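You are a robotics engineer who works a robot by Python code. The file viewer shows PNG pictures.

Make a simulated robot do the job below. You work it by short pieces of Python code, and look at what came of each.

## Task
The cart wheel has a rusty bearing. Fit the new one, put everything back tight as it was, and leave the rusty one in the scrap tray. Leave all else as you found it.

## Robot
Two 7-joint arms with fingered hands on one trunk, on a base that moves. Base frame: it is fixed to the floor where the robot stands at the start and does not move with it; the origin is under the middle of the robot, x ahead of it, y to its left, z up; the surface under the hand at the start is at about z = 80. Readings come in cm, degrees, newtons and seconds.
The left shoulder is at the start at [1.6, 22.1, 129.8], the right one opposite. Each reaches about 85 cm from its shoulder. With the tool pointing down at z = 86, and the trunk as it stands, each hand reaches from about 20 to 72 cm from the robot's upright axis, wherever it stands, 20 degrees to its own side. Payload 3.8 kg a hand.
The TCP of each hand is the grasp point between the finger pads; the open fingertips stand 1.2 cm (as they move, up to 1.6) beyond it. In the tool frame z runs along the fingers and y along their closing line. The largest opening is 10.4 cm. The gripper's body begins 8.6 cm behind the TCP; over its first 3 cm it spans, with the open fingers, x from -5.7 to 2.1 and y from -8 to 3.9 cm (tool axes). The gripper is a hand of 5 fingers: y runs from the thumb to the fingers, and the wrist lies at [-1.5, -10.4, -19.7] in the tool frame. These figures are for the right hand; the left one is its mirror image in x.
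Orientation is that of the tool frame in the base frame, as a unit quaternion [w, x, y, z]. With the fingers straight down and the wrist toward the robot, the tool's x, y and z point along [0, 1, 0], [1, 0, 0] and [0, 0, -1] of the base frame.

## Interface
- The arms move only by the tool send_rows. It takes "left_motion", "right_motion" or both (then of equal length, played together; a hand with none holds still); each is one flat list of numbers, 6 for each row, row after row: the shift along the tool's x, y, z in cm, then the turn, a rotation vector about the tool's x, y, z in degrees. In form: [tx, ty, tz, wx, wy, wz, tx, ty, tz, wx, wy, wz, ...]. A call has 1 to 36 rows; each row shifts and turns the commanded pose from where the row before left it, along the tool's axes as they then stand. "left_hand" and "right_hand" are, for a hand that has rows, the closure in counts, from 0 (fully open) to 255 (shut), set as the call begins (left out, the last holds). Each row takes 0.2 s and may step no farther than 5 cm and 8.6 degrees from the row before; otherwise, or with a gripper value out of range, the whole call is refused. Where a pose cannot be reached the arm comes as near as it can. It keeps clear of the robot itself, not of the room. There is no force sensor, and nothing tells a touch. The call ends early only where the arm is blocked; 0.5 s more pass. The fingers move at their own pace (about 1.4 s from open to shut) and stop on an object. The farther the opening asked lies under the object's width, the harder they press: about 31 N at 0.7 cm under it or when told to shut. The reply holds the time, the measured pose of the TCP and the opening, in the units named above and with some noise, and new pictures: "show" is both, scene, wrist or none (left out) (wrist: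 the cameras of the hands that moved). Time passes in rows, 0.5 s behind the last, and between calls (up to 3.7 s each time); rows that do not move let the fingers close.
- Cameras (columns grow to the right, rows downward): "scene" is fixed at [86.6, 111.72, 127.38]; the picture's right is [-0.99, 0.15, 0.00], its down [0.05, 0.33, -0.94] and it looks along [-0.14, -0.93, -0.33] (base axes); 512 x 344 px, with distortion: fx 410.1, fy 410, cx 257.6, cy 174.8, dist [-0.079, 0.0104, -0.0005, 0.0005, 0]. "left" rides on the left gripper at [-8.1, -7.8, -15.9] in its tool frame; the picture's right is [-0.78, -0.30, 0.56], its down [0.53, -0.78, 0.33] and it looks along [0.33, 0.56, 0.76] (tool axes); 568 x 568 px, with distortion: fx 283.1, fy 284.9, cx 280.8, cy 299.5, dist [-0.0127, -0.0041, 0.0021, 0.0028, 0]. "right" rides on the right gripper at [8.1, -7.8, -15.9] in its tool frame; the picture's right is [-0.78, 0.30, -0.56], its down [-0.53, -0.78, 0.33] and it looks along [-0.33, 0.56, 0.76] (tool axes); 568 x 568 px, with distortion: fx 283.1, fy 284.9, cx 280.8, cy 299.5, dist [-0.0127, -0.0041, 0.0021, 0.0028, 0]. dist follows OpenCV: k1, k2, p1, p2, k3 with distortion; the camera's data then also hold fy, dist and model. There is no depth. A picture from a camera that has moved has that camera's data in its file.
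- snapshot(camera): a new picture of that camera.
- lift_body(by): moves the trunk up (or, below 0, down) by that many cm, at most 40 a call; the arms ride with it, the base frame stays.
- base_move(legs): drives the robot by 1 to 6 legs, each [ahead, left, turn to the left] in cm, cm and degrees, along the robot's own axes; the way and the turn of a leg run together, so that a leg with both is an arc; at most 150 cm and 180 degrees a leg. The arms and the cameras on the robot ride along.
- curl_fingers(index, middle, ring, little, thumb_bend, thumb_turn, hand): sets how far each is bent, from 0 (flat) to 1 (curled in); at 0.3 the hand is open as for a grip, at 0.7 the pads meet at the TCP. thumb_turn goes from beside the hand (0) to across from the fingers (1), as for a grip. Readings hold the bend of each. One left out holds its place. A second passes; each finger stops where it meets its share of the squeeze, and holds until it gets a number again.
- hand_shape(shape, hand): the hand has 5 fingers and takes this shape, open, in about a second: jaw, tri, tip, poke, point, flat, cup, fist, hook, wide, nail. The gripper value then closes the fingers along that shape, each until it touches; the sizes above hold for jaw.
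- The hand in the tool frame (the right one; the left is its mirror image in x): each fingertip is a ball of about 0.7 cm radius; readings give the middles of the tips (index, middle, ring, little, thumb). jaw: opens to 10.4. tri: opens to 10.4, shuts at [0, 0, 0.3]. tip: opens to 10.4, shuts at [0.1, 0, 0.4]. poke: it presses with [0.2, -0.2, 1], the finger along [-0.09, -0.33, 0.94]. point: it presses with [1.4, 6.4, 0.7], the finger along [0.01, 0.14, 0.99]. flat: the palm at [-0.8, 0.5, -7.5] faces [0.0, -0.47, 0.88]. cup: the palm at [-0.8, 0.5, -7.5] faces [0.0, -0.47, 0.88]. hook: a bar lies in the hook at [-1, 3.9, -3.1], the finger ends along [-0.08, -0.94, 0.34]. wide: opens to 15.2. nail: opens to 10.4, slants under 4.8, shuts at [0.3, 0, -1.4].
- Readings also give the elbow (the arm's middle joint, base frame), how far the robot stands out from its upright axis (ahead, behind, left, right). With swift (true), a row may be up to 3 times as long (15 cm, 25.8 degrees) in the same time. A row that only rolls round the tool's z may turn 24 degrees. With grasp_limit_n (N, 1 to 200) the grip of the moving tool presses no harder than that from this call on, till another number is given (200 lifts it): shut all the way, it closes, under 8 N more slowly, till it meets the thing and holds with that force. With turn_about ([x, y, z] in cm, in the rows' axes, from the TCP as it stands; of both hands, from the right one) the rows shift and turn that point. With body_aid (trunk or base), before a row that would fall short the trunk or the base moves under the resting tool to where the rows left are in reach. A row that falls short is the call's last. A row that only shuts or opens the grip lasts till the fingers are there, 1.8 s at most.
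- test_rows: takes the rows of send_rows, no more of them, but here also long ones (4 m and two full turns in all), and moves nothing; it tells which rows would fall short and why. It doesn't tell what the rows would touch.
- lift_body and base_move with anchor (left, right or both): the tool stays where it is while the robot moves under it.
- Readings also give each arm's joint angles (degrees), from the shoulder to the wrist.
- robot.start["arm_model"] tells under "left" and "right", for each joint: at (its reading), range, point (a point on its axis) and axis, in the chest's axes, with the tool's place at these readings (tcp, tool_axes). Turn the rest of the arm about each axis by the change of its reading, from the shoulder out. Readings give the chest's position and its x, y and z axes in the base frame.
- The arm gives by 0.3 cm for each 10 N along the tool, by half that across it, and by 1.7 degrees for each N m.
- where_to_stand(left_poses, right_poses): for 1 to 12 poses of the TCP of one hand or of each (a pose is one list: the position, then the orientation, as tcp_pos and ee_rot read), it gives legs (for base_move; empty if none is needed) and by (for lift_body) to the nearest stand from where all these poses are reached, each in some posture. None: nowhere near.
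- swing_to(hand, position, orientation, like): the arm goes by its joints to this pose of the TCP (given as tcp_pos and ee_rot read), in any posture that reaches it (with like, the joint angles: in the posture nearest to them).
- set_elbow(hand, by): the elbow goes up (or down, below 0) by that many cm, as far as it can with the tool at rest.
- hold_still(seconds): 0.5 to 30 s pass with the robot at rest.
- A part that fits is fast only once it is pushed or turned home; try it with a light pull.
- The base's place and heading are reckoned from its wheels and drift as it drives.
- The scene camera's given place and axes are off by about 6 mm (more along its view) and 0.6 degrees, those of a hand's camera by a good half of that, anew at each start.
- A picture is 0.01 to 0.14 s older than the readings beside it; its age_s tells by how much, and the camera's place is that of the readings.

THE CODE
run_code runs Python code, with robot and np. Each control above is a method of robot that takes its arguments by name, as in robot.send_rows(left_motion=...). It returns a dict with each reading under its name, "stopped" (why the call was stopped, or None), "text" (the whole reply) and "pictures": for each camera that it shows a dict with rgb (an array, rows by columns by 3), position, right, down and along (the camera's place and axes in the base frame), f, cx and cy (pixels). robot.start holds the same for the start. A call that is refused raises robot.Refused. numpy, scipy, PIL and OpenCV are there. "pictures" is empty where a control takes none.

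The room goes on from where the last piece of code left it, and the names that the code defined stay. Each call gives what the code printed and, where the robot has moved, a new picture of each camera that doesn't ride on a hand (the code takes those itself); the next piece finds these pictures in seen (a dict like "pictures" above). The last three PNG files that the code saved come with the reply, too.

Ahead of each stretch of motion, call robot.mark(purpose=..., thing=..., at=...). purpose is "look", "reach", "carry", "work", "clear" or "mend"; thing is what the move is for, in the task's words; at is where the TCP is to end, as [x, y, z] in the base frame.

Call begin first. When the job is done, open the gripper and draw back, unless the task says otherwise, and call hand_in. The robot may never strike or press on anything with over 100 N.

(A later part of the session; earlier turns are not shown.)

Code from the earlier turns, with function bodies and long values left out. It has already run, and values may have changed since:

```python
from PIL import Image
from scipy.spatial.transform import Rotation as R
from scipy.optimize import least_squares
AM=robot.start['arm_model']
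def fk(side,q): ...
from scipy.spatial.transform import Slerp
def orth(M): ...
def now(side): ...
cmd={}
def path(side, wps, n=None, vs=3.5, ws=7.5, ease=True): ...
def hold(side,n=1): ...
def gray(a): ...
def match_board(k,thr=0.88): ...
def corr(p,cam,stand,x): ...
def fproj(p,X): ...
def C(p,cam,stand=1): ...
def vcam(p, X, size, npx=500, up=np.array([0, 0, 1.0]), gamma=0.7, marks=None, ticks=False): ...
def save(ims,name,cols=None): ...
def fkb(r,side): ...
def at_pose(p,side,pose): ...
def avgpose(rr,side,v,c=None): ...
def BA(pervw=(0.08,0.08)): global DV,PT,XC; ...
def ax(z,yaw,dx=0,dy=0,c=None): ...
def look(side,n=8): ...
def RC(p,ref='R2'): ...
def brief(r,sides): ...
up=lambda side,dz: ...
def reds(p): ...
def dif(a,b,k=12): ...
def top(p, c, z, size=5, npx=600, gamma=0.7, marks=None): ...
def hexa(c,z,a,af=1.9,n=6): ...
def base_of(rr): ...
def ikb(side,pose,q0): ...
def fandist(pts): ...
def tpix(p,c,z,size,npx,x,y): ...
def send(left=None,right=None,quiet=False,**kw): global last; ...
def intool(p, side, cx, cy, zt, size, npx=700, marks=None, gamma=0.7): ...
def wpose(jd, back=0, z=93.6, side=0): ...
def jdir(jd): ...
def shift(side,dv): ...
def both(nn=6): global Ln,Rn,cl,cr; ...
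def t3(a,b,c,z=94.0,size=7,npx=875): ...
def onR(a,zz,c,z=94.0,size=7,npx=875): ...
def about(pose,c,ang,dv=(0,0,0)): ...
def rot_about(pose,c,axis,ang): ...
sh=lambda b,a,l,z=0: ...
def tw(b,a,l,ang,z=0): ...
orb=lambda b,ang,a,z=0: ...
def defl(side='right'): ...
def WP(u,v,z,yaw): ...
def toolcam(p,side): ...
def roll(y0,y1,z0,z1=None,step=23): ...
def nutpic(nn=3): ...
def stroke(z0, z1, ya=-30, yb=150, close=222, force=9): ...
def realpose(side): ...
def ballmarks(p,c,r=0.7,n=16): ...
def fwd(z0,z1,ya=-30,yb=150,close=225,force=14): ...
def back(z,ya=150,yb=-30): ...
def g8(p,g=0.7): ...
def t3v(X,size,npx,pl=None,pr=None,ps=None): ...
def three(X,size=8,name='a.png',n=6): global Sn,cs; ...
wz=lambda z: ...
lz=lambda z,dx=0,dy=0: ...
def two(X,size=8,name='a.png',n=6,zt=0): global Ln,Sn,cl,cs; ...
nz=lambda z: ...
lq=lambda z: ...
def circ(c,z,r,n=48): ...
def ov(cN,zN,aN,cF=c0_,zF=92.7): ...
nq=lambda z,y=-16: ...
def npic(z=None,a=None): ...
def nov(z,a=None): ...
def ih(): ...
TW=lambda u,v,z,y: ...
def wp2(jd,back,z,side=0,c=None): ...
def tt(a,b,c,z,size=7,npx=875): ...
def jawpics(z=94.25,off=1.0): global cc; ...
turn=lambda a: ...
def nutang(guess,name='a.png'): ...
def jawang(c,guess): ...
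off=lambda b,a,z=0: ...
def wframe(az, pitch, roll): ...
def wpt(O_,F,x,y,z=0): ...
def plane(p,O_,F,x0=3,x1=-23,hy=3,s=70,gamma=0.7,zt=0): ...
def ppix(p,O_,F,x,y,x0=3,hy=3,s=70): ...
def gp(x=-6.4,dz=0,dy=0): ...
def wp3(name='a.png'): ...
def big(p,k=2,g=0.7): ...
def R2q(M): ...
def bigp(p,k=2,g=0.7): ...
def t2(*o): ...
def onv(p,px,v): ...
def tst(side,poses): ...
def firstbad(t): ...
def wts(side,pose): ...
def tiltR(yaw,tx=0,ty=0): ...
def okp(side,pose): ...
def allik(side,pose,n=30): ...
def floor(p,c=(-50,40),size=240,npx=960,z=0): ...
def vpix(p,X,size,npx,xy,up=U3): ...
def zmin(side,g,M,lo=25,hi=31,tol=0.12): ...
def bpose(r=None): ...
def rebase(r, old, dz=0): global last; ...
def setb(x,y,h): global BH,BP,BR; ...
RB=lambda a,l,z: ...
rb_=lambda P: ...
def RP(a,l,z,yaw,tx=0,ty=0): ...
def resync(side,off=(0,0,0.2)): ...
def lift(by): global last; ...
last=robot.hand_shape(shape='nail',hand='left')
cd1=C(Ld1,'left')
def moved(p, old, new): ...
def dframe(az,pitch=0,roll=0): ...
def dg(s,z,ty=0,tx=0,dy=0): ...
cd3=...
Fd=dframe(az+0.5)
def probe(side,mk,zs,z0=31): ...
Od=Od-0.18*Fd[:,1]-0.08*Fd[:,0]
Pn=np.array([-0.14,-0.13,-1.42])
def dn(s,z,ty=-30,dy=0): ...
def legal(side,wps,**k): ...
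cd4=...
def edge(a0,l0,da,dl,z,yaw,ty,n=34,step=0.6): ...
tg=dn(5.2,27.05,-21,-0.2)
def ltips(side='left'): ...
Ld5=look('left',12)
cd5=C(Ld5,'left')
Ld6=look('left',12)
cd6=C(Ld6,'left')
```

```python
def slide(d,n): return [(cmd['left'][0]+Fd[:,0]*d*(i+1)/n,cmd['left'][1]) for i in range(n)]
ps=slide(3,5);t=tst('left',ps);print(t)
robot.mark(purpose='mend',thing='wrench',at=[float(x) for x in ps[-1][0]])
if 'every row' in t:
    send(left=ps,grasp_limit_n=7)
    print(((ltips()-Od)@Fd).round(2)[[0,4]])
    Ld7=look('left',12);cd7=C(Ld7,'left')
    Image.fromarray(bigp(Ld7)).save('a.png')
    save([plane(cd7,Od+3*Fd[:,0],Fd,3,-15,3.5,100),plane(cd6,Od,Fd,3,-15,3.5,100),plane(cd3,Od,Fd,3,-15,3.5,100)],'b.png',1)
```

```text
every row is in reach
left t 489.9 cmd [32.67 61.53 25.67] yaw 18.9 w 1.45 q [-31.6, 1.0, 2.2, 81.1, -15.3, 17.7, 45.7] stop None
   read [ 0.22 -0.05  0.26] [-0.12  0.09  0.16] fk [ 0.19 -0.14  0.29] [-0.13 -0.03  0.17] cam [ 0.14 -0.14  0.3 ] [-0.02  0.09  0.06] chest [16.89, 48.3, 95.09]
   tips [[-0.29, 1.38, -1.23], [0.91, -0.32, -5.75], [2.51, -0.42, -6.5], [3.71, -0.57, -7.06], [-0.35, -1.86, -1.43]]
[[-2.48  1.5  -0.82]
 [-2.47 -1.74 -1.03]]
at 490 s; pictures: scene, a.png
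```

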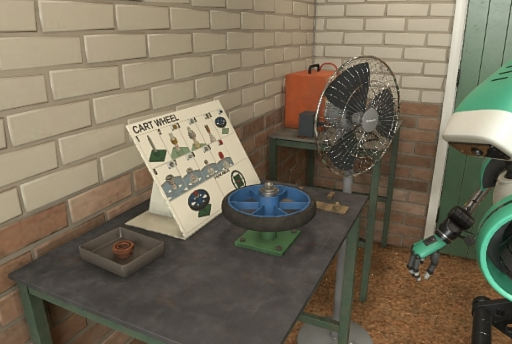

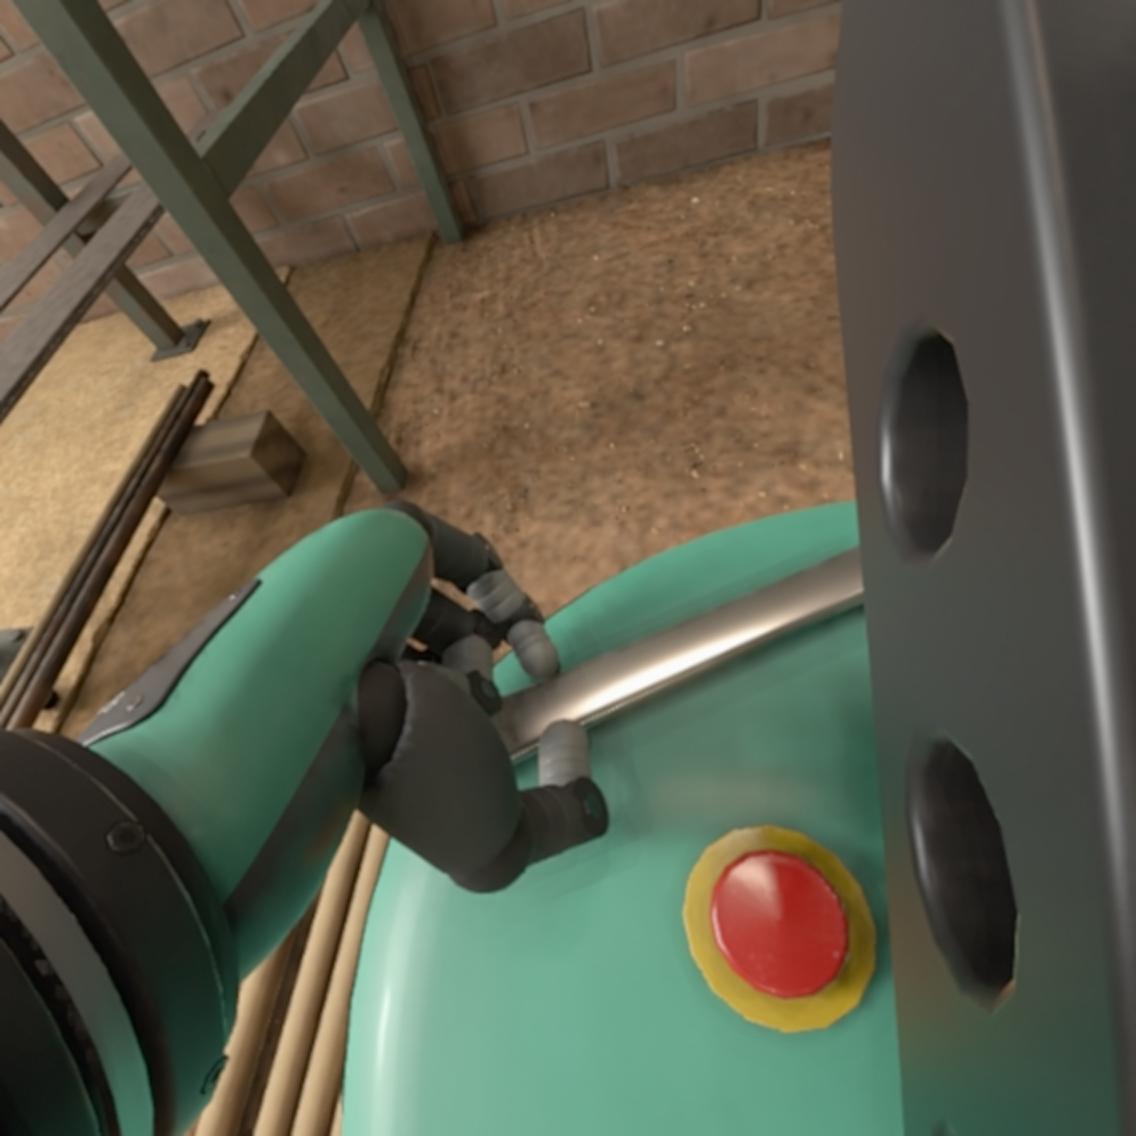

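View /workdir/runs/start0/b.png

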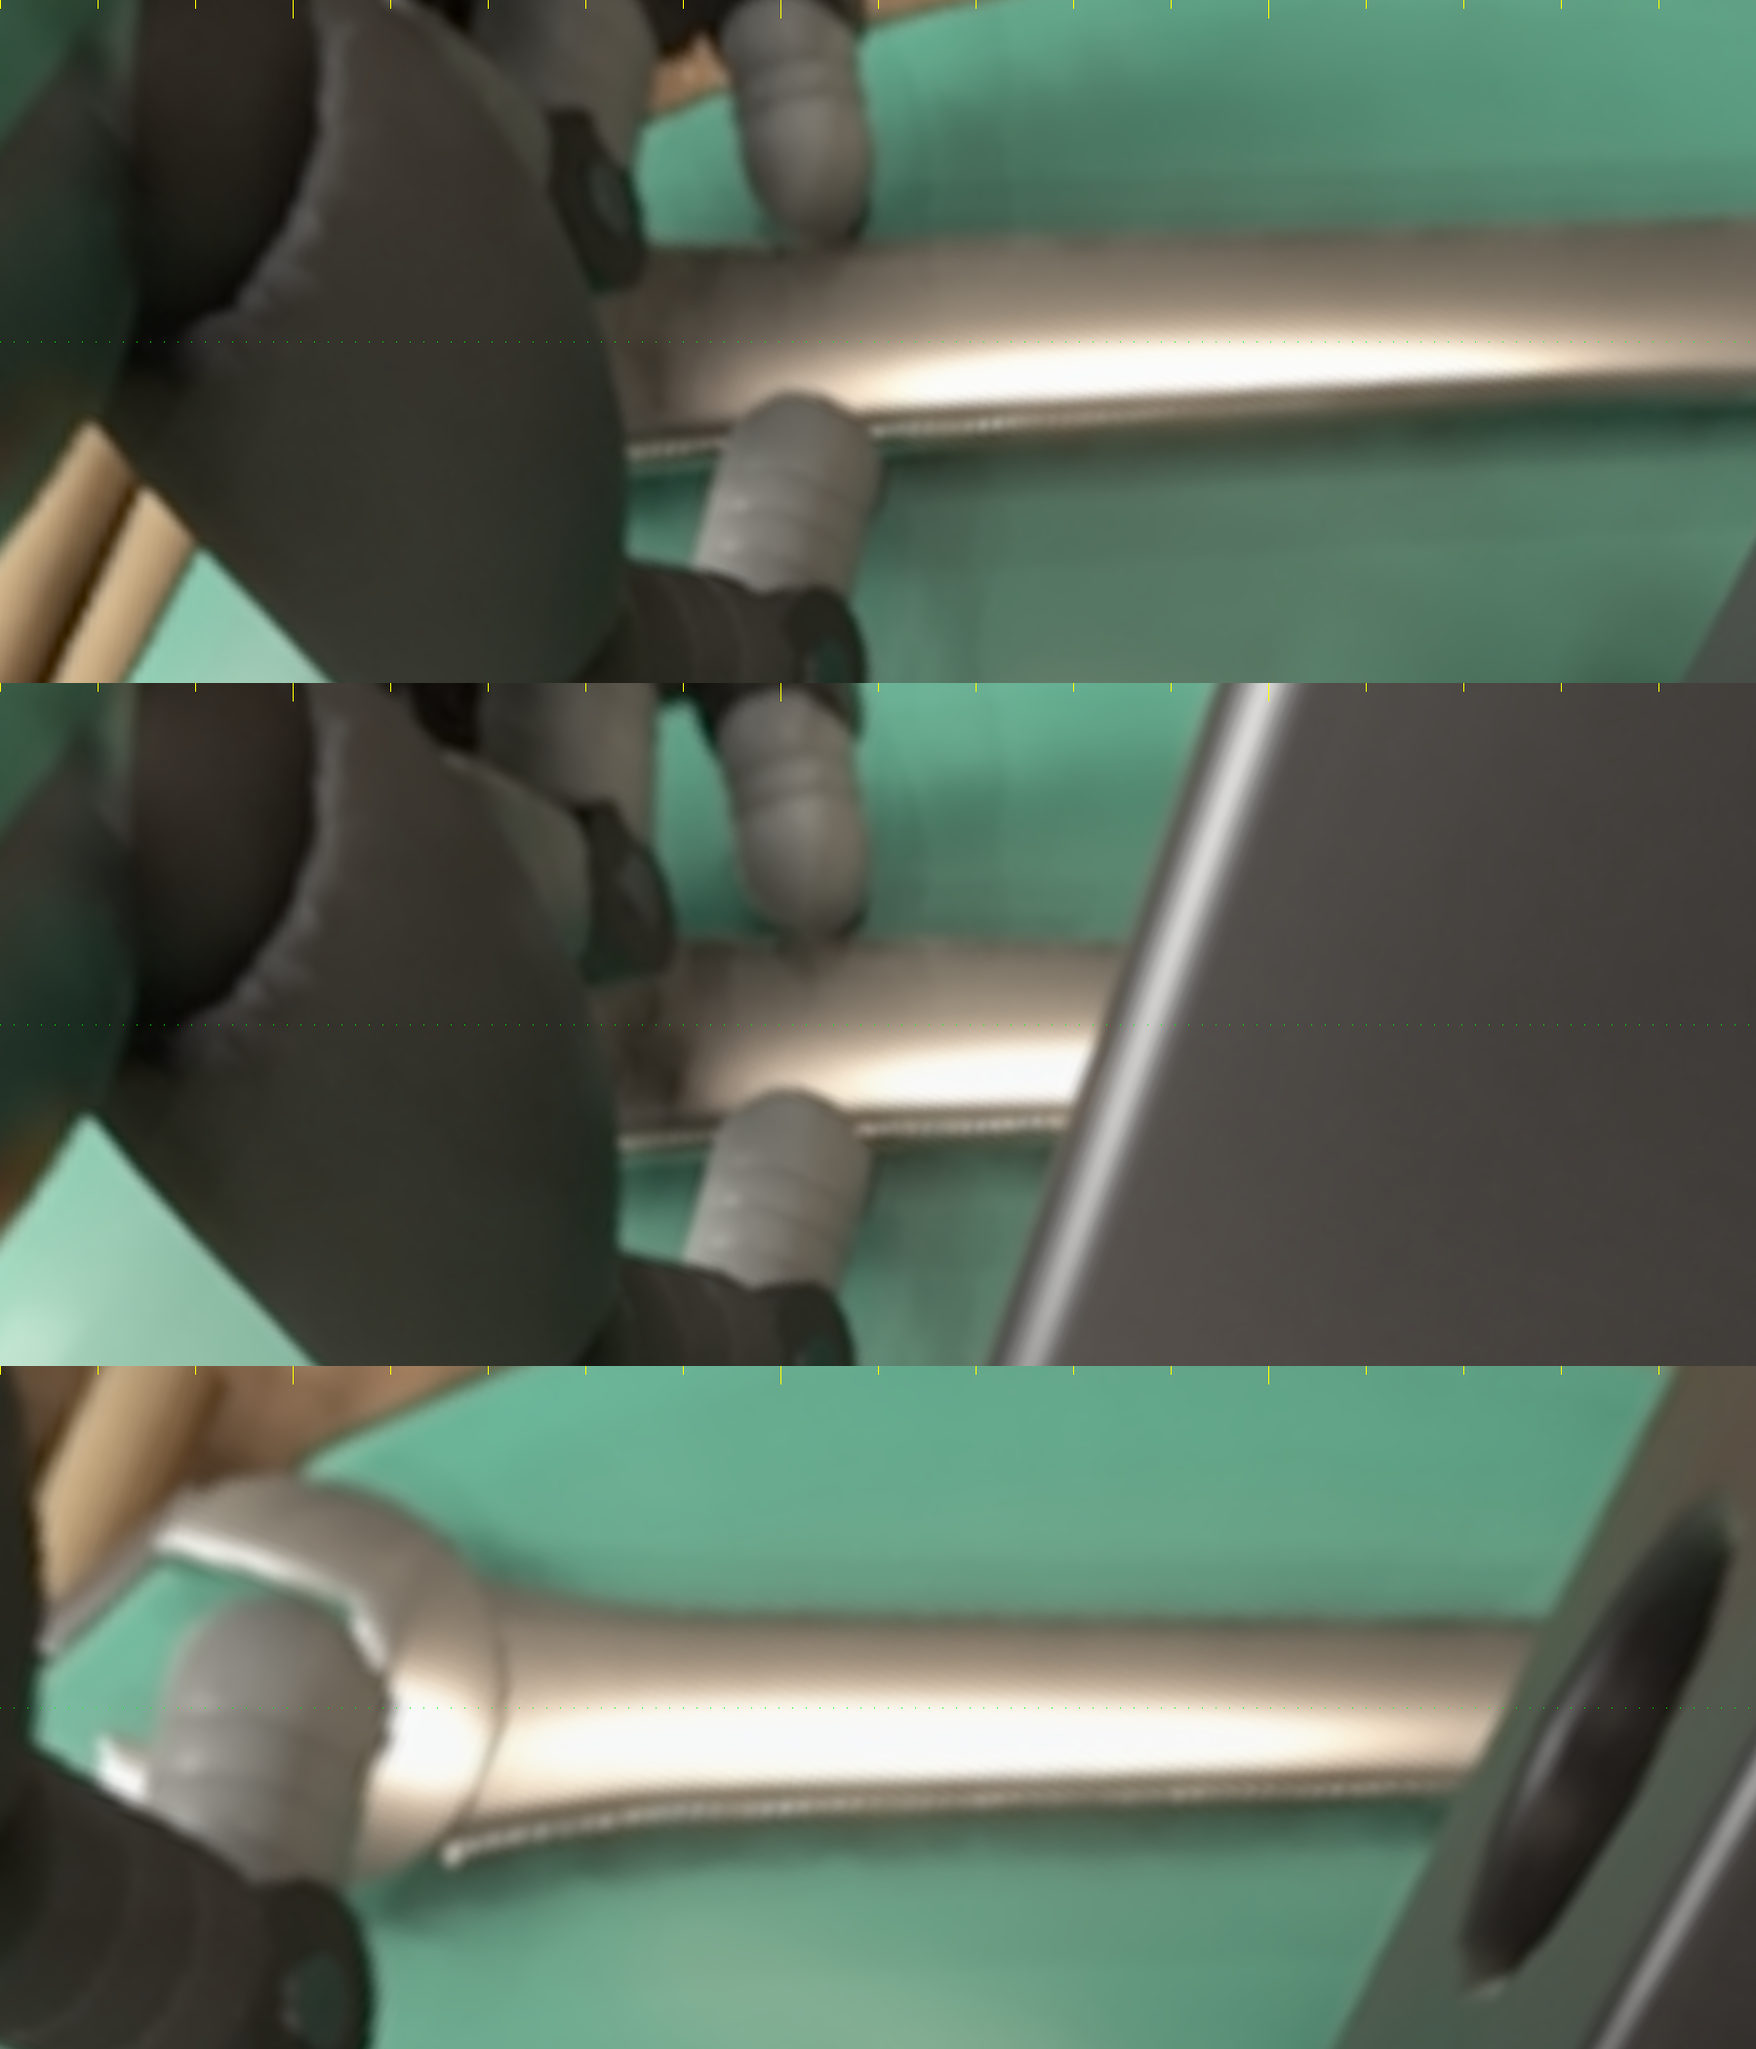

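```python
def chest_at(tr):
    # tr: travel below the working height (0..36.6)
    pit=np.radians(24.7+(tr-31.9)*1.0);c=RB(-3+28.8*np.sin(pit),0,95.1-(tr-31.9)+28.8*(np.cos(pit)-np.cos(np.radians(24.7))))
    return c,BR@R.from_euler('y',pit).as_matrix()
def ikc(side,pose,q0,ch):
    c,A=ch;m=AM[side];lo,hi=np.array(m['range']).T
    def r_(q):
        p,Rm,_=fk(side,q);return np.r_[A@p+c-pose[0],20*R.from_matrix(orth(A@Rm)@pose[1].T).as_rotvec(),0.002*(q-q0)]
    s=least_squares(r_,np.clip(q0,lo+2.1,hi-2.1),bounds=(lo+2,hi-2));pts=np.array(fk(side,s.x)[2])@A.T+c
    return s.x,pts,np.linalg.norm(s.fun[:6])
def flatgrip(Os,Fs,s=3.5,phi=30,roll=0,back=0,dz=0,thick=0.55):
    # left hand: y down through the handle, the ring end towards -x (phi ahead); TCP in the handle's mid plane
    y=Fs[:,2];rg=-Fs[:,0];n=np.cross(rg,y)
    # tool axes with phi=0: x=-rg, z=x cross y
    x0=-rg;z0=np.cross(x0,y);M=np.column_stack([x0,y,z0])@R.from_euler('y',-phi,degrees=True).as_matrix()
    M=R.from_rotvec(x0*np.radians(roll)).as_matrix()@M
    P_=Os-s*Fs[:,0]+Fs[:,2]*(thick/2-dz)-M[:,2]*(0.35+back)
    return P_,M
O2=Od+10.4*Fd[:,0]
for phi in (15,30,45):
  for roll in (0,-10):
    P_,M=flatgrip(O2,Fd,3.5,phi,roll)
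    q=np.array(last['left_joint angles'])
    ch=chest_at(36.4)
    a=(cmd['left'][0]+7.4*Fd[:,0]+[0,0,3],cmd['left'][1]);b=(P_-M[:,2]*5+[0,0,2],M)
    sl=Slerp([0,1],R.from_matrix([a[1],b[1]]))
    for t in np.linspace(0,1,10): q,pts,e=ikc('left',(a[0]+(b[0]-a[0])*t,sl(t).as_matrix()),q,ch)
    qb=q.copy();eb=e
    q,pts,e=ikc('left',(P_,M),q,ch)
    print(phi,roll,'ring dir in tool',(M.T@-Fd[:,0]).round(2),'z',(M[:,2]@BR).round(2),'tcp',rb_(P_).round(1),'pre',qb.round(0),round(eb,2),'q',q.round(0),round(e,2),'wrist',rb_(pts[5]).round(0),'elbow',rb_(pts[3]).round(0))
    tp=np.array([[-0.9,1.3,0.38],[0.9,1.3,0.35],[2.5,-0.7,-5.5]])@M.T+P_;print('    finger r',[round(float(np.hypot(*rb_(x)[:2])),1) for x in tp])
```

```text
15 0 ring dir in tool [-0.97  0.    0.26] z [-0.8  -0.59  0.  ] tcp [10.6 29.1 26.1] pre [ 18.  48. -37.  62.  86. -81.  20.] 0.0 q [ 14.  46. -38.  63.  85. -76.  21.] 0.0 wrist [26. 42. 37.] elbow [11. 42. 66.]
    finger r [30.2, 31.2, 36.9]
15 -10 ring dir in tool [-0.97  0.    0.26] z [-0.79 -0.59 -0.17] tcp [10.6 29.1 26.2] pre [  7.  57. -33.  78.  87. -69.  25.] 0.0 q [  5.  52. -36.  76.  84. -64.  25.] 0.0 wrist [24. 41. 40.] elbow [ 9. 44. 69.]
    finger r [30.3, 31.3, 36.8]
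30 0 ring dir in tool [-0.87  0.    0.5 ] z [-0.62 -0.78  0.  ] tcp [10.6 29.2 26.1] pre [ 11.  49. -31.  58.  97. -78.  18.] 0.0 q [  8.  46. -32.  60.  96. -72.  20.] 0.0 wrist [22. 46. 37.] elbow [ 9. 42. 67.]
    finger r [30.4, 31.0, 37.0]
30 -10 ring dir in tool [-0.87  0.    0.5 ] z [-0.61 -0.78 -0.15] tcp [10.6 29.1 26.2] pre [  0.  58. -29.  73. 103. -64.  19.] 0.0 q [ -0.  52. -32.  72.  99. -59.  19.] 0.0 wrist [20. 45. 39.] elbow [ 7. 44. 70.]
    finger r [30.5, 31.1, 36.9]
45 0 ring dir in tool [-0.71  0.    0.71] z [-0.4  -0.92  0.  ] tcp [10.5 29.2 26.1] pre [  56.   56. -131.   54.    5.   59.  170.] 0.0 q [  53.   53. -130.   57.    7.   52.  169.] 0.0 wrist [17. 48. 37.] elbow [21. 44. 69.]
    finger r [30.6, 30.7, 36.7]
45 -10 ring dir in tool [-0.71  0.    0.71] z [-0.39 -0.91 -0.12] tcp [10.5 29.2 26.2] pre [  41.   68. -102.   67.  -12.   48.  170.] 0.0 q [  37.   62. -102.   67.  -11.   42.  168.] 0.0 wrist [15. 47. 39.] elbow [16. 47. 72.]
    finger r [30.7, 30.9, 36.6]
at 490 s; pictures: none, as the robot has not moved
```

```python
ps=slide(5,8);t=tst('left',ps);print(t)
if 'every row' in t:
    robot.mark(purpose='mend',thing='wrench',at=[float(x) for x in ps[-1][0]])
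    send(left=ps)
    print(((ltips()-Od)@Fd).round(2)[[0,4]])
    Ld8=look('left',12);cd8=C(Ld8,'left')
    Image.fromarray(bigp(Ld8)).save('a.png')
    save([plane(cd8,Od+8*Fd[:,0],Fd,3,-23,3.5,70),plane(cd7,Od+3*Fd[:,0],Fd,3,-23,3.5,70),plane(cd1,Od,Fd,3,-23,3.5,70)],'c.png',1)
```

```text
every row is in reach
left t 492.0 cmd [34.   66.35 25.67] yaw 18.9 w 1.44 q [-32.3, 6.8, 3.3, 77.8, -13.1, 21.7, 49.3] stop None
   read [ 0.08 -0.03  0.05] [-0.12  0.09  0.16] fk [-0.05 -0.04  0.14] [-0.1   0.12  0.21] cam [-0.02 -0.13  0.18] [-0.06  0.04  0.19] chest [16.88, 48.3, 95.09]
   tips [[-0.29, 1.38, -1.23], [0.91, -0.32, -5.75], [2.51, -0.42, -6.5], [3.71, -0.57, -7.06], [-0.35, -1.86, -1.43]]
[[ 2.5   1.32 -0.68]
 [ 2.5  -1.91 -0.89]]
at 492 s; pictures: scene, a.png, c.png
```

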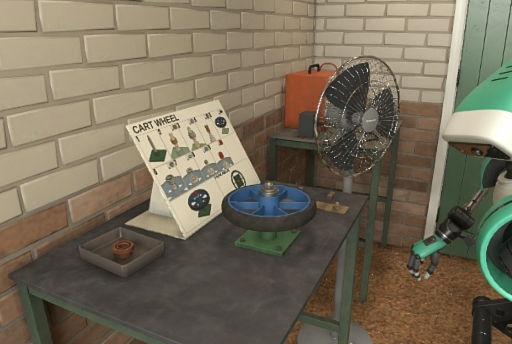

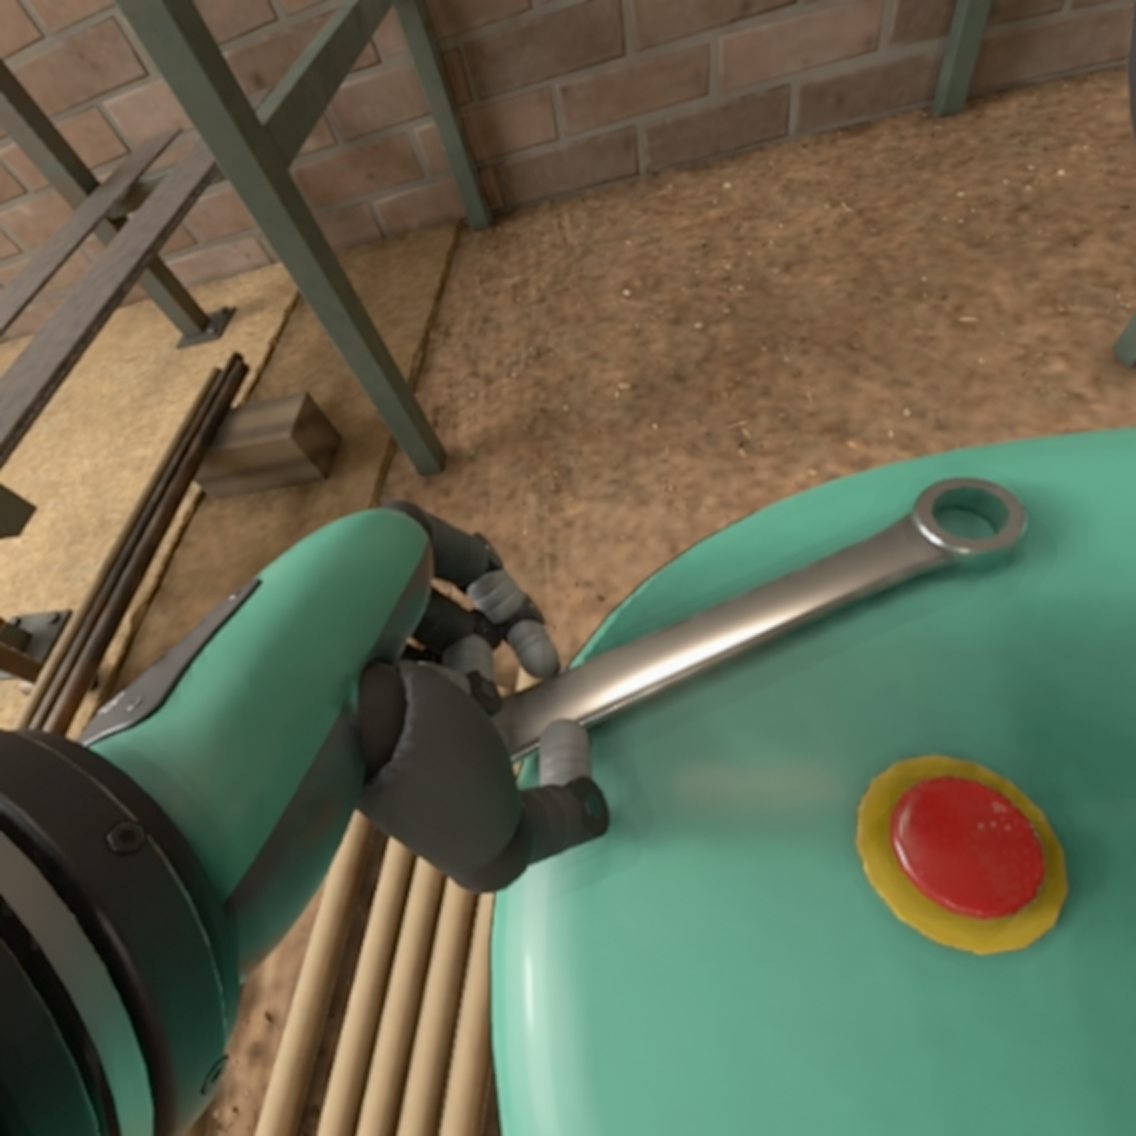

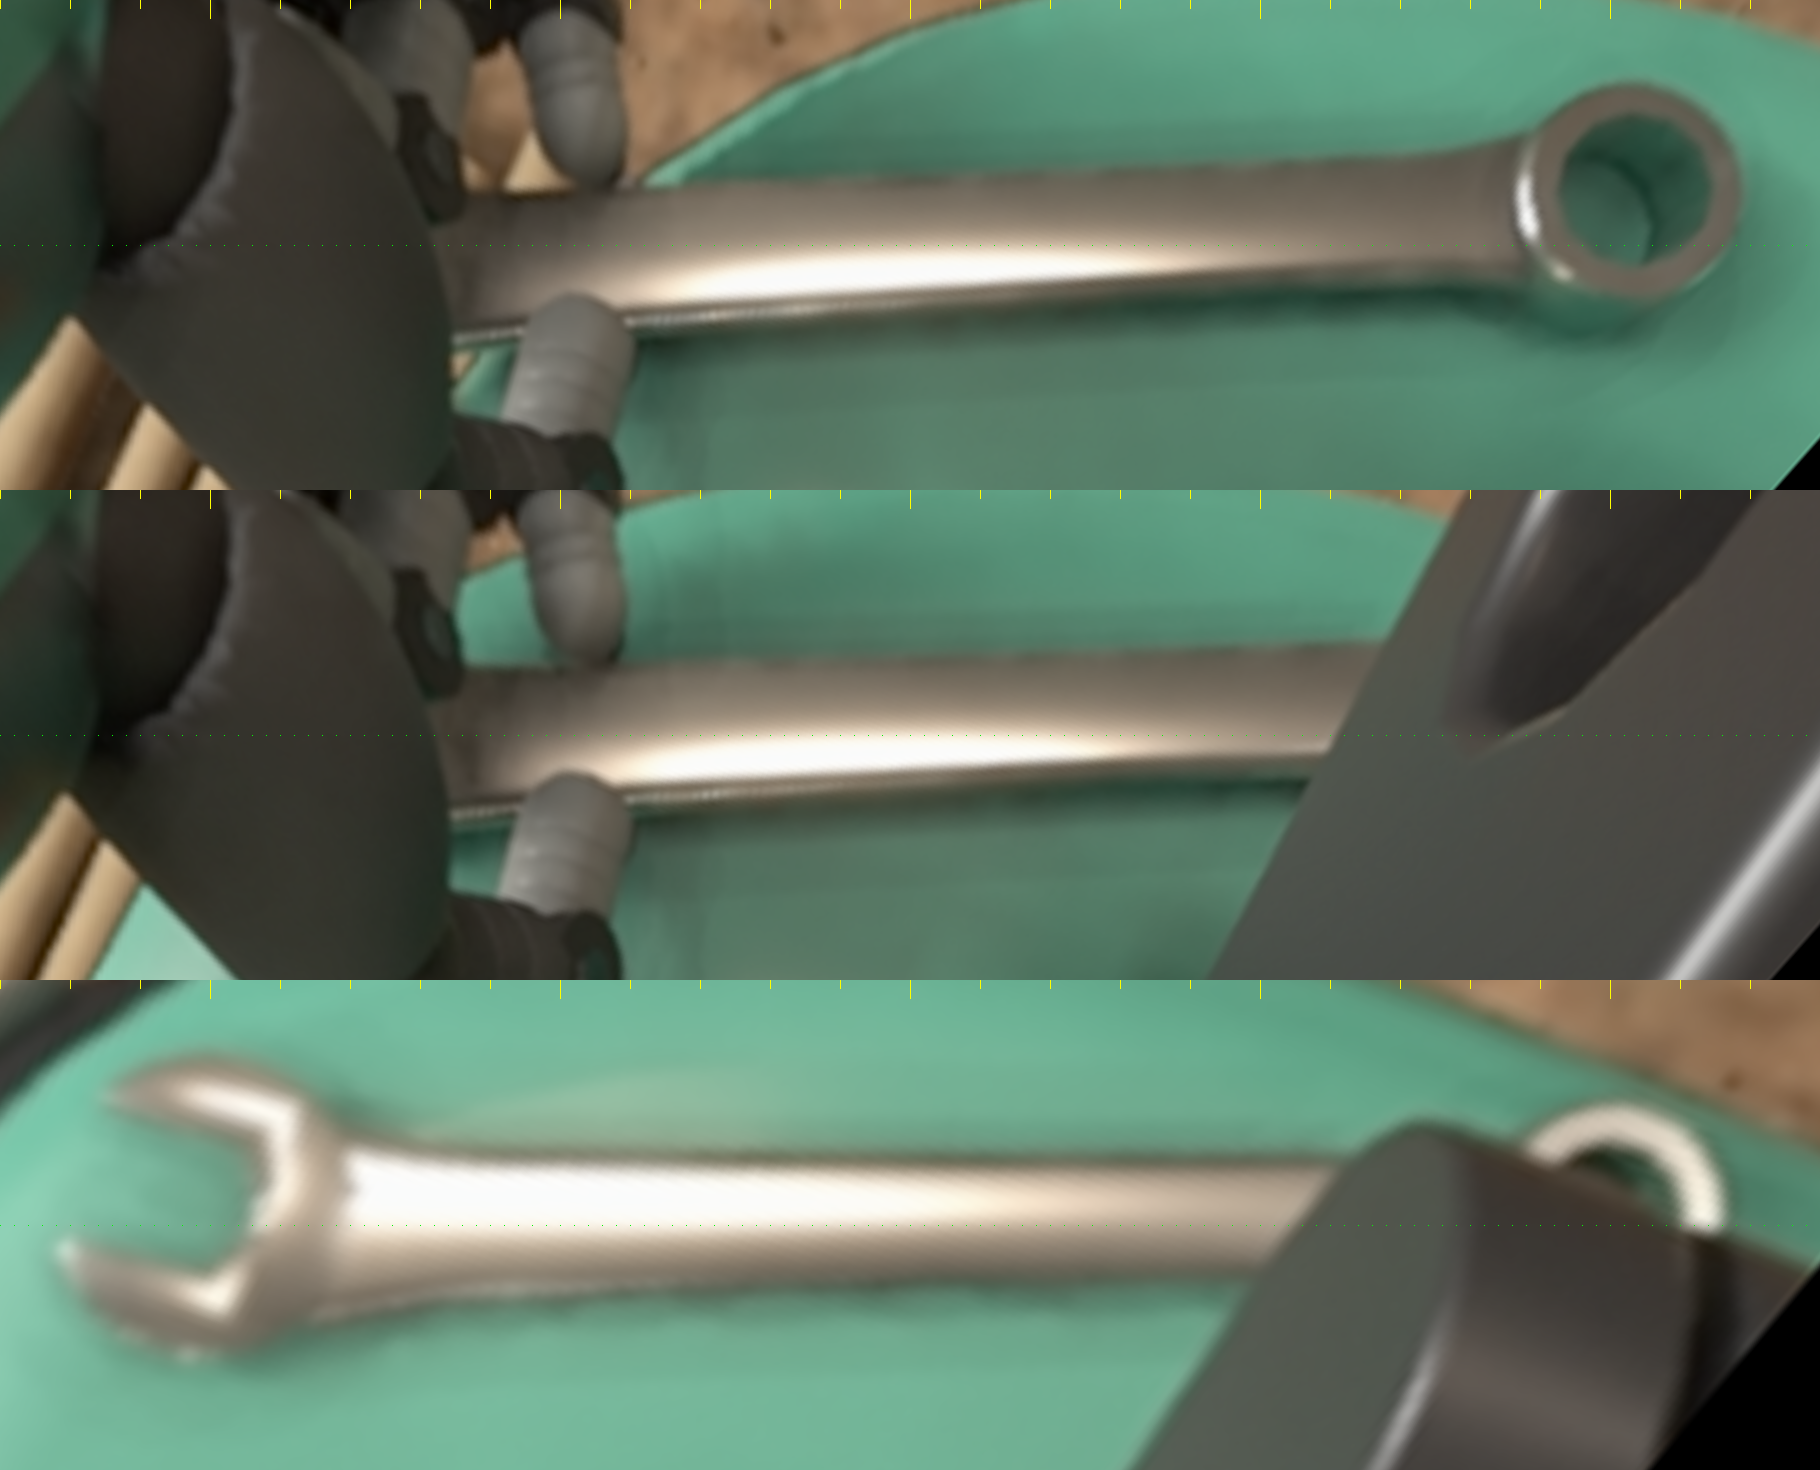

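```python
ps=slide(2.3,4);t=tst('left',ps);print(t)
if 'every row' in t:
    robot.mark(purpose='mend',thing='wrench',at=[float(x) for x in ps[-1][0]])
    send(left=ps)
    print(((ltips()-Od)@Fd).round(2)[[0,4]])
    Ld9=look('left',12);cd9=C(Ld9,'left')
    send(left=hold('left',1),left_hand=180)
    Ld10=look('left',12);cd10=C(Ld10,'left')
    Image.fromarray(bigp(Ld10)).save('a.png')
    O2=Od+10.3*Fd[:,0]
    save([plane(cd9,O2,Fd,3,-23,3.5,70),plane(cd10,O2,Fd,3,-23,3.5,70)],'c.png',1)
```

```text
every row is in reach
left t 493.3 cmd [34.61 68.57 25.67] yaw 18.9 w 1.44 q [-32.5, 9.4, 3.8, 76.3, -12.2, 23.5, 51.0] stop None
   read [ 0.17 -0.04  0.21] [-0.12  0.09  0.16] fk [ 0.11 -0.14  0.22] [-0.16  0.06  0.23] cam [ 0.06 -0.13  0.12] [-0.12  0.08  0.12] chest [16.89, 48.3, 95.09]
   tips [[-0.29, 1.38, -1.23], [0.91, -0.32, -5.75], [2.47, -0.37, -6.54], [3.71, -0.57, -7.06], [-0.21, -1.81, -1.43]]
[[ 4.81  1.43 -0.67]
 [ 4.95 -1.76 -0.83]]
left t 494.8 cmd [34.61 68.57 25.67] yaw 18.9 w 3.15 q [-32.6, 9.4, 3.8, 76.4, -12.2, 23.4, 50.9] stop None
   read [ 0.16 -0.07  0.25] [-0.12  0.09  0.16] fk [ 0.06 -0.1   0.23] [-0.03  0.07  0.16] cam [ 0.06 -0.16  0.15] [-0.1   0.06  0.08] chest [16.88, 48.3, 95.09]
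   tips [[-0.16, 2.32, -1.38], [0.89, -0.32, -4.8], [2.49, -0.78, -5.62], [3.7, -0.83, -6.24], [-0.22, -2.36, -1.47]]
at 495 s; pictures: scene, a.png, c.png
```

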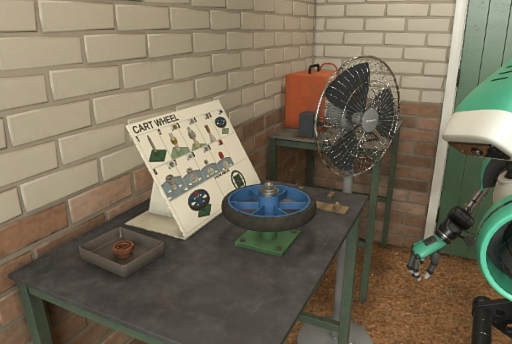

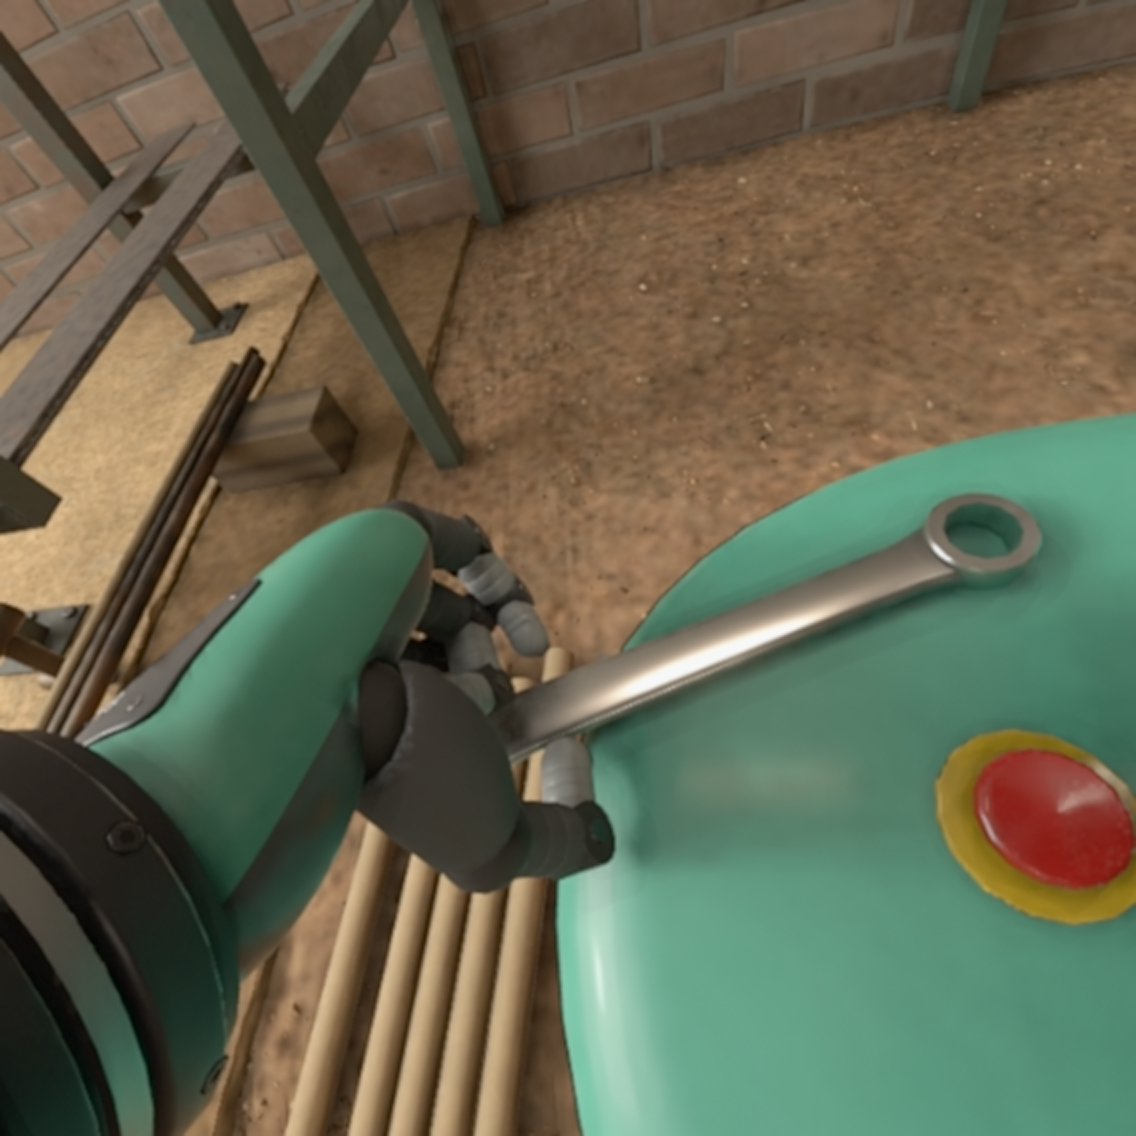

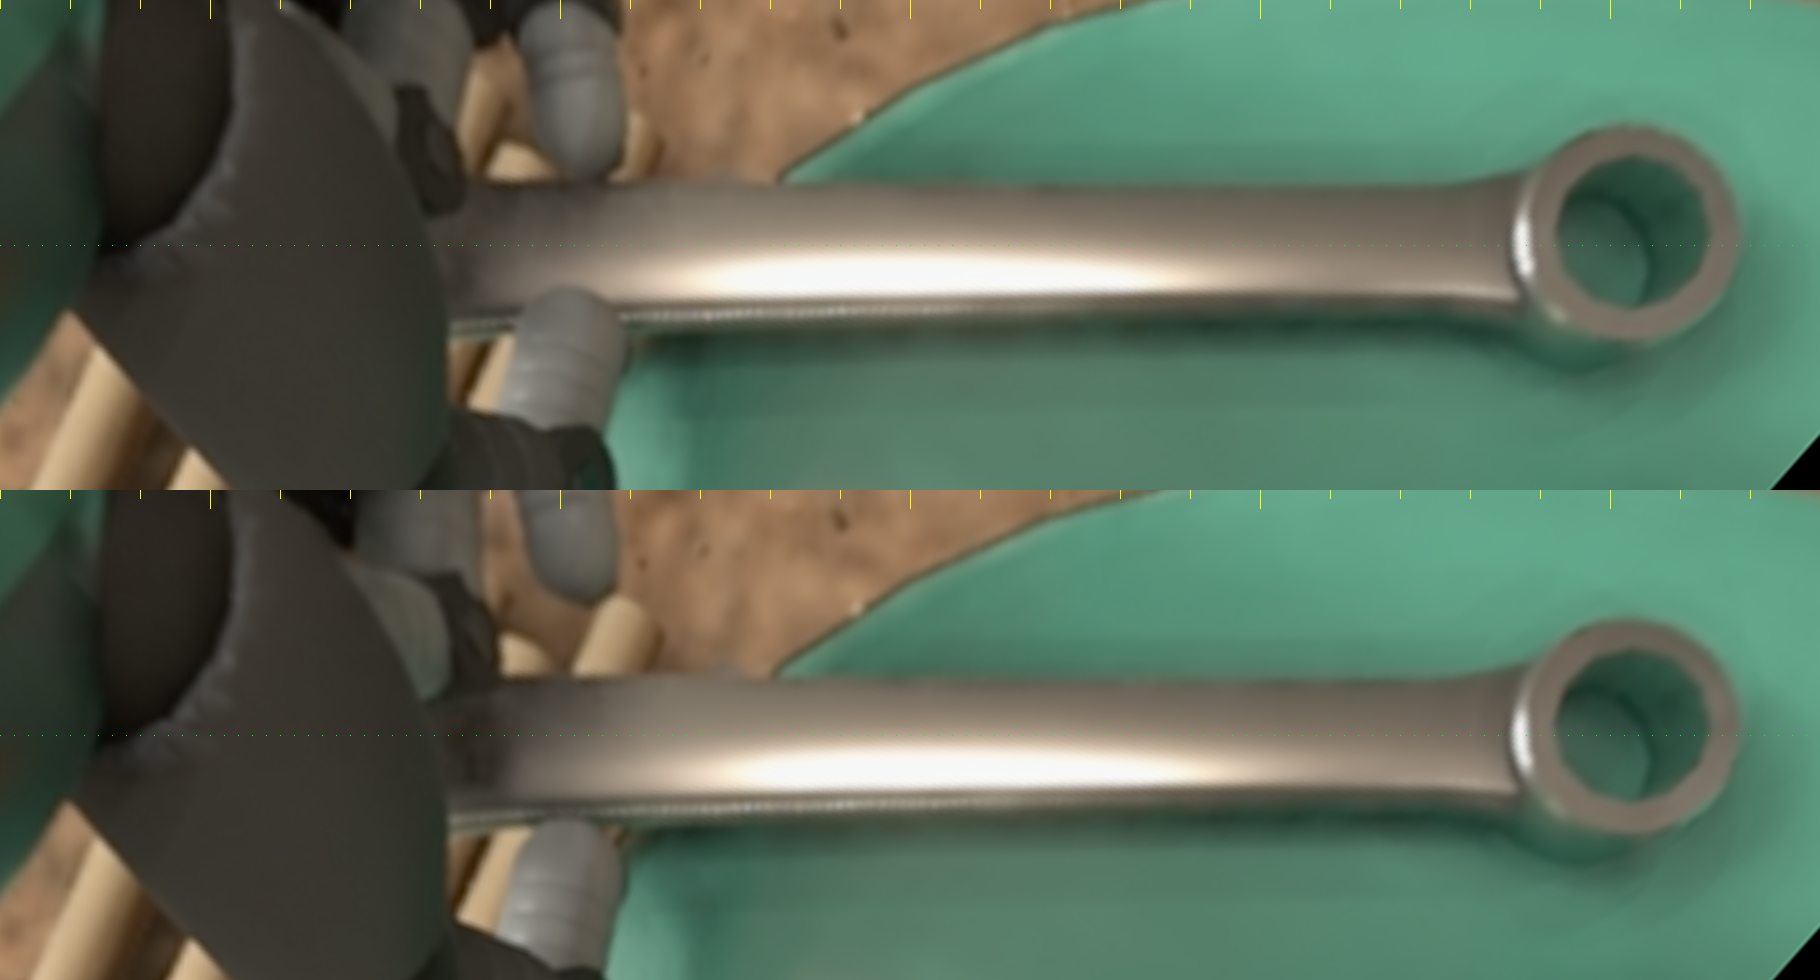

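```python
O2=Od+10.3*Fd[:,0]-0.03*Fd[:,1]
G=flatgrip(O2,Fd,3.3,15,0);Gp=flatgrip(O2,Fd,3.3,15,0,back=5.5)
up1=(cmd['left'][0]+[0,0,4.5]+0.8*Fd[:,0],cmd['left'][1])
mid=(Gp[0]+[0,0,9]+RB(0,1,0)-RB(0,0,0),Slerp([0,1],R.from_matrix([cmd['left'][1],G[1]]))(0.8).as_matrix())
ps=path('left',[up1,mid],vs=3,ws=8);print(len(ps),tst('left',ps),rb_(mid[0]).round(1))
q=np.array(last['left_joint angles']);ch=base_of(last)
for p_ in ps:
    q,pts,e=ikc('left',p_,q,ch)
print(q.round(0),e,rb_(pts[3]).round(0),rb_(pts[5]).round(0))
# lowest point of the hand's tips over the wrench on the way
tp=np.array([[-0.16,2.32,-1.38],[-0.22,-2.36,-1.47],[0.9,0,-3.3],[0,-5,-3]])
print([round(float(((tp@M.T+p_)[:,2]).min()),1) for p_,M in ps])
```

```text
13 every row is in reach [15.  33.4 35.1]
[  1.  63. -34.  83.  91. -60.  24.] 0.0002464963181880186 [ 9. 47. 79.] [26. 45. 51.]
[28.5, 30.9, 31.9, 32.5, 33.0, 33.3, 33.6, 33.7, 33.8, 33.7, 33.6, 33.4, 33.3]
at 495 s; pictures: scene
```

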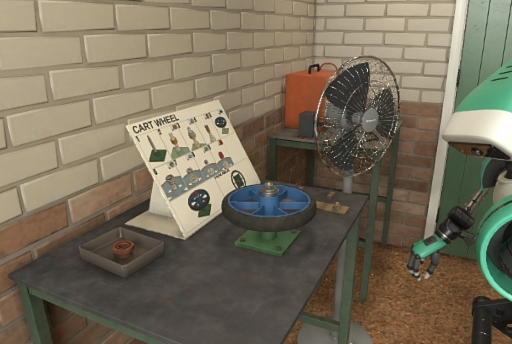

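```python
robot.mark(purpose='mend',thing='wrench',at=[float(x) for x in mid[0]-[0,0,4.5]])
send(left=ps)
Le1=look('left',8);ce1=C(Le1,'left')
last=robot.hand_shape(shape='tri',hand='left')
lift(-4.5)
Le2=look('left',12);ce2=C(Le2,'left')
Image.fromarray(bigp(Le2)).save('a.png')
save([plane(ce1,O2,Fd,3,-23,3.5,70),plane(ce2,O2,Fd,3,-23,3.5,70),plane(cd10,O2,Fd,3,-23,3.5,70)],'b.png',1)
print([(Fd.T@(c['position']-O2)).round(1) for c in (ce1,ce2,cd10)])
```

```text
left t 498.0 cmd [41.7  71.51 35.12] yaw 16.4 w 3.17 q [12.8, 68.7, -52.2, 83.7, 100.1, -53.1, 23.4] stop None
   read [-0.03 -0.07  0.12] [-0.25  0.26  0.37] fk [-0.08 -0.13  0.29] [-0.18  0.24  0.3 ] cam [-0.13 -0.17  0.23] [-0.25  0.2   0.36] chest [16.89, 48.3, 95.09]
   tips [[-0.16, 2.32, -1.38], [0.89, -0.32, -4.8], [2.55, -0.66, -5.47], [3.7, -0.83, -6.24], [-0.22, -2.36, -1.47]]
['time_s: 500.2', 'trunk travel left (down, up): [-0.3, 45.3]', 'robot x, y, heading: [9.63, 53.77, -36.8]', 'stands out: [38.4, 36.8, 55.2, 56.8]', 'chest position: [19.03, 46.88, 89.34]', 'chest axes: [[0.6891, -0.5173, -0.5075], [0.6003, 0.7997, 0.0001], [0.4058, -0.3047, 0.8617]]'] None
left [-0.1  0.  -4.6] [14.9 33.3 30.6] [-1.9, 67.5, -29.9, 89.5, 93.1, -56.0, 24.9] elbow [10. 49. 75.]
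right [-0.   0.1 -4.7] [ 32.9 -30.   48.3] [67.4, 113.5, -98.2, 142.7, -10.9, -12.1, 71.8] elbow [  9. -50.  94.]
[array([ -4.3,  20.3, -21.8]), array([ -4.2,  20.2, -17.3]), array([ -7.7,  -7.8, -17.3])]
at 500 s; pictures: scene, a.png, b.png
```

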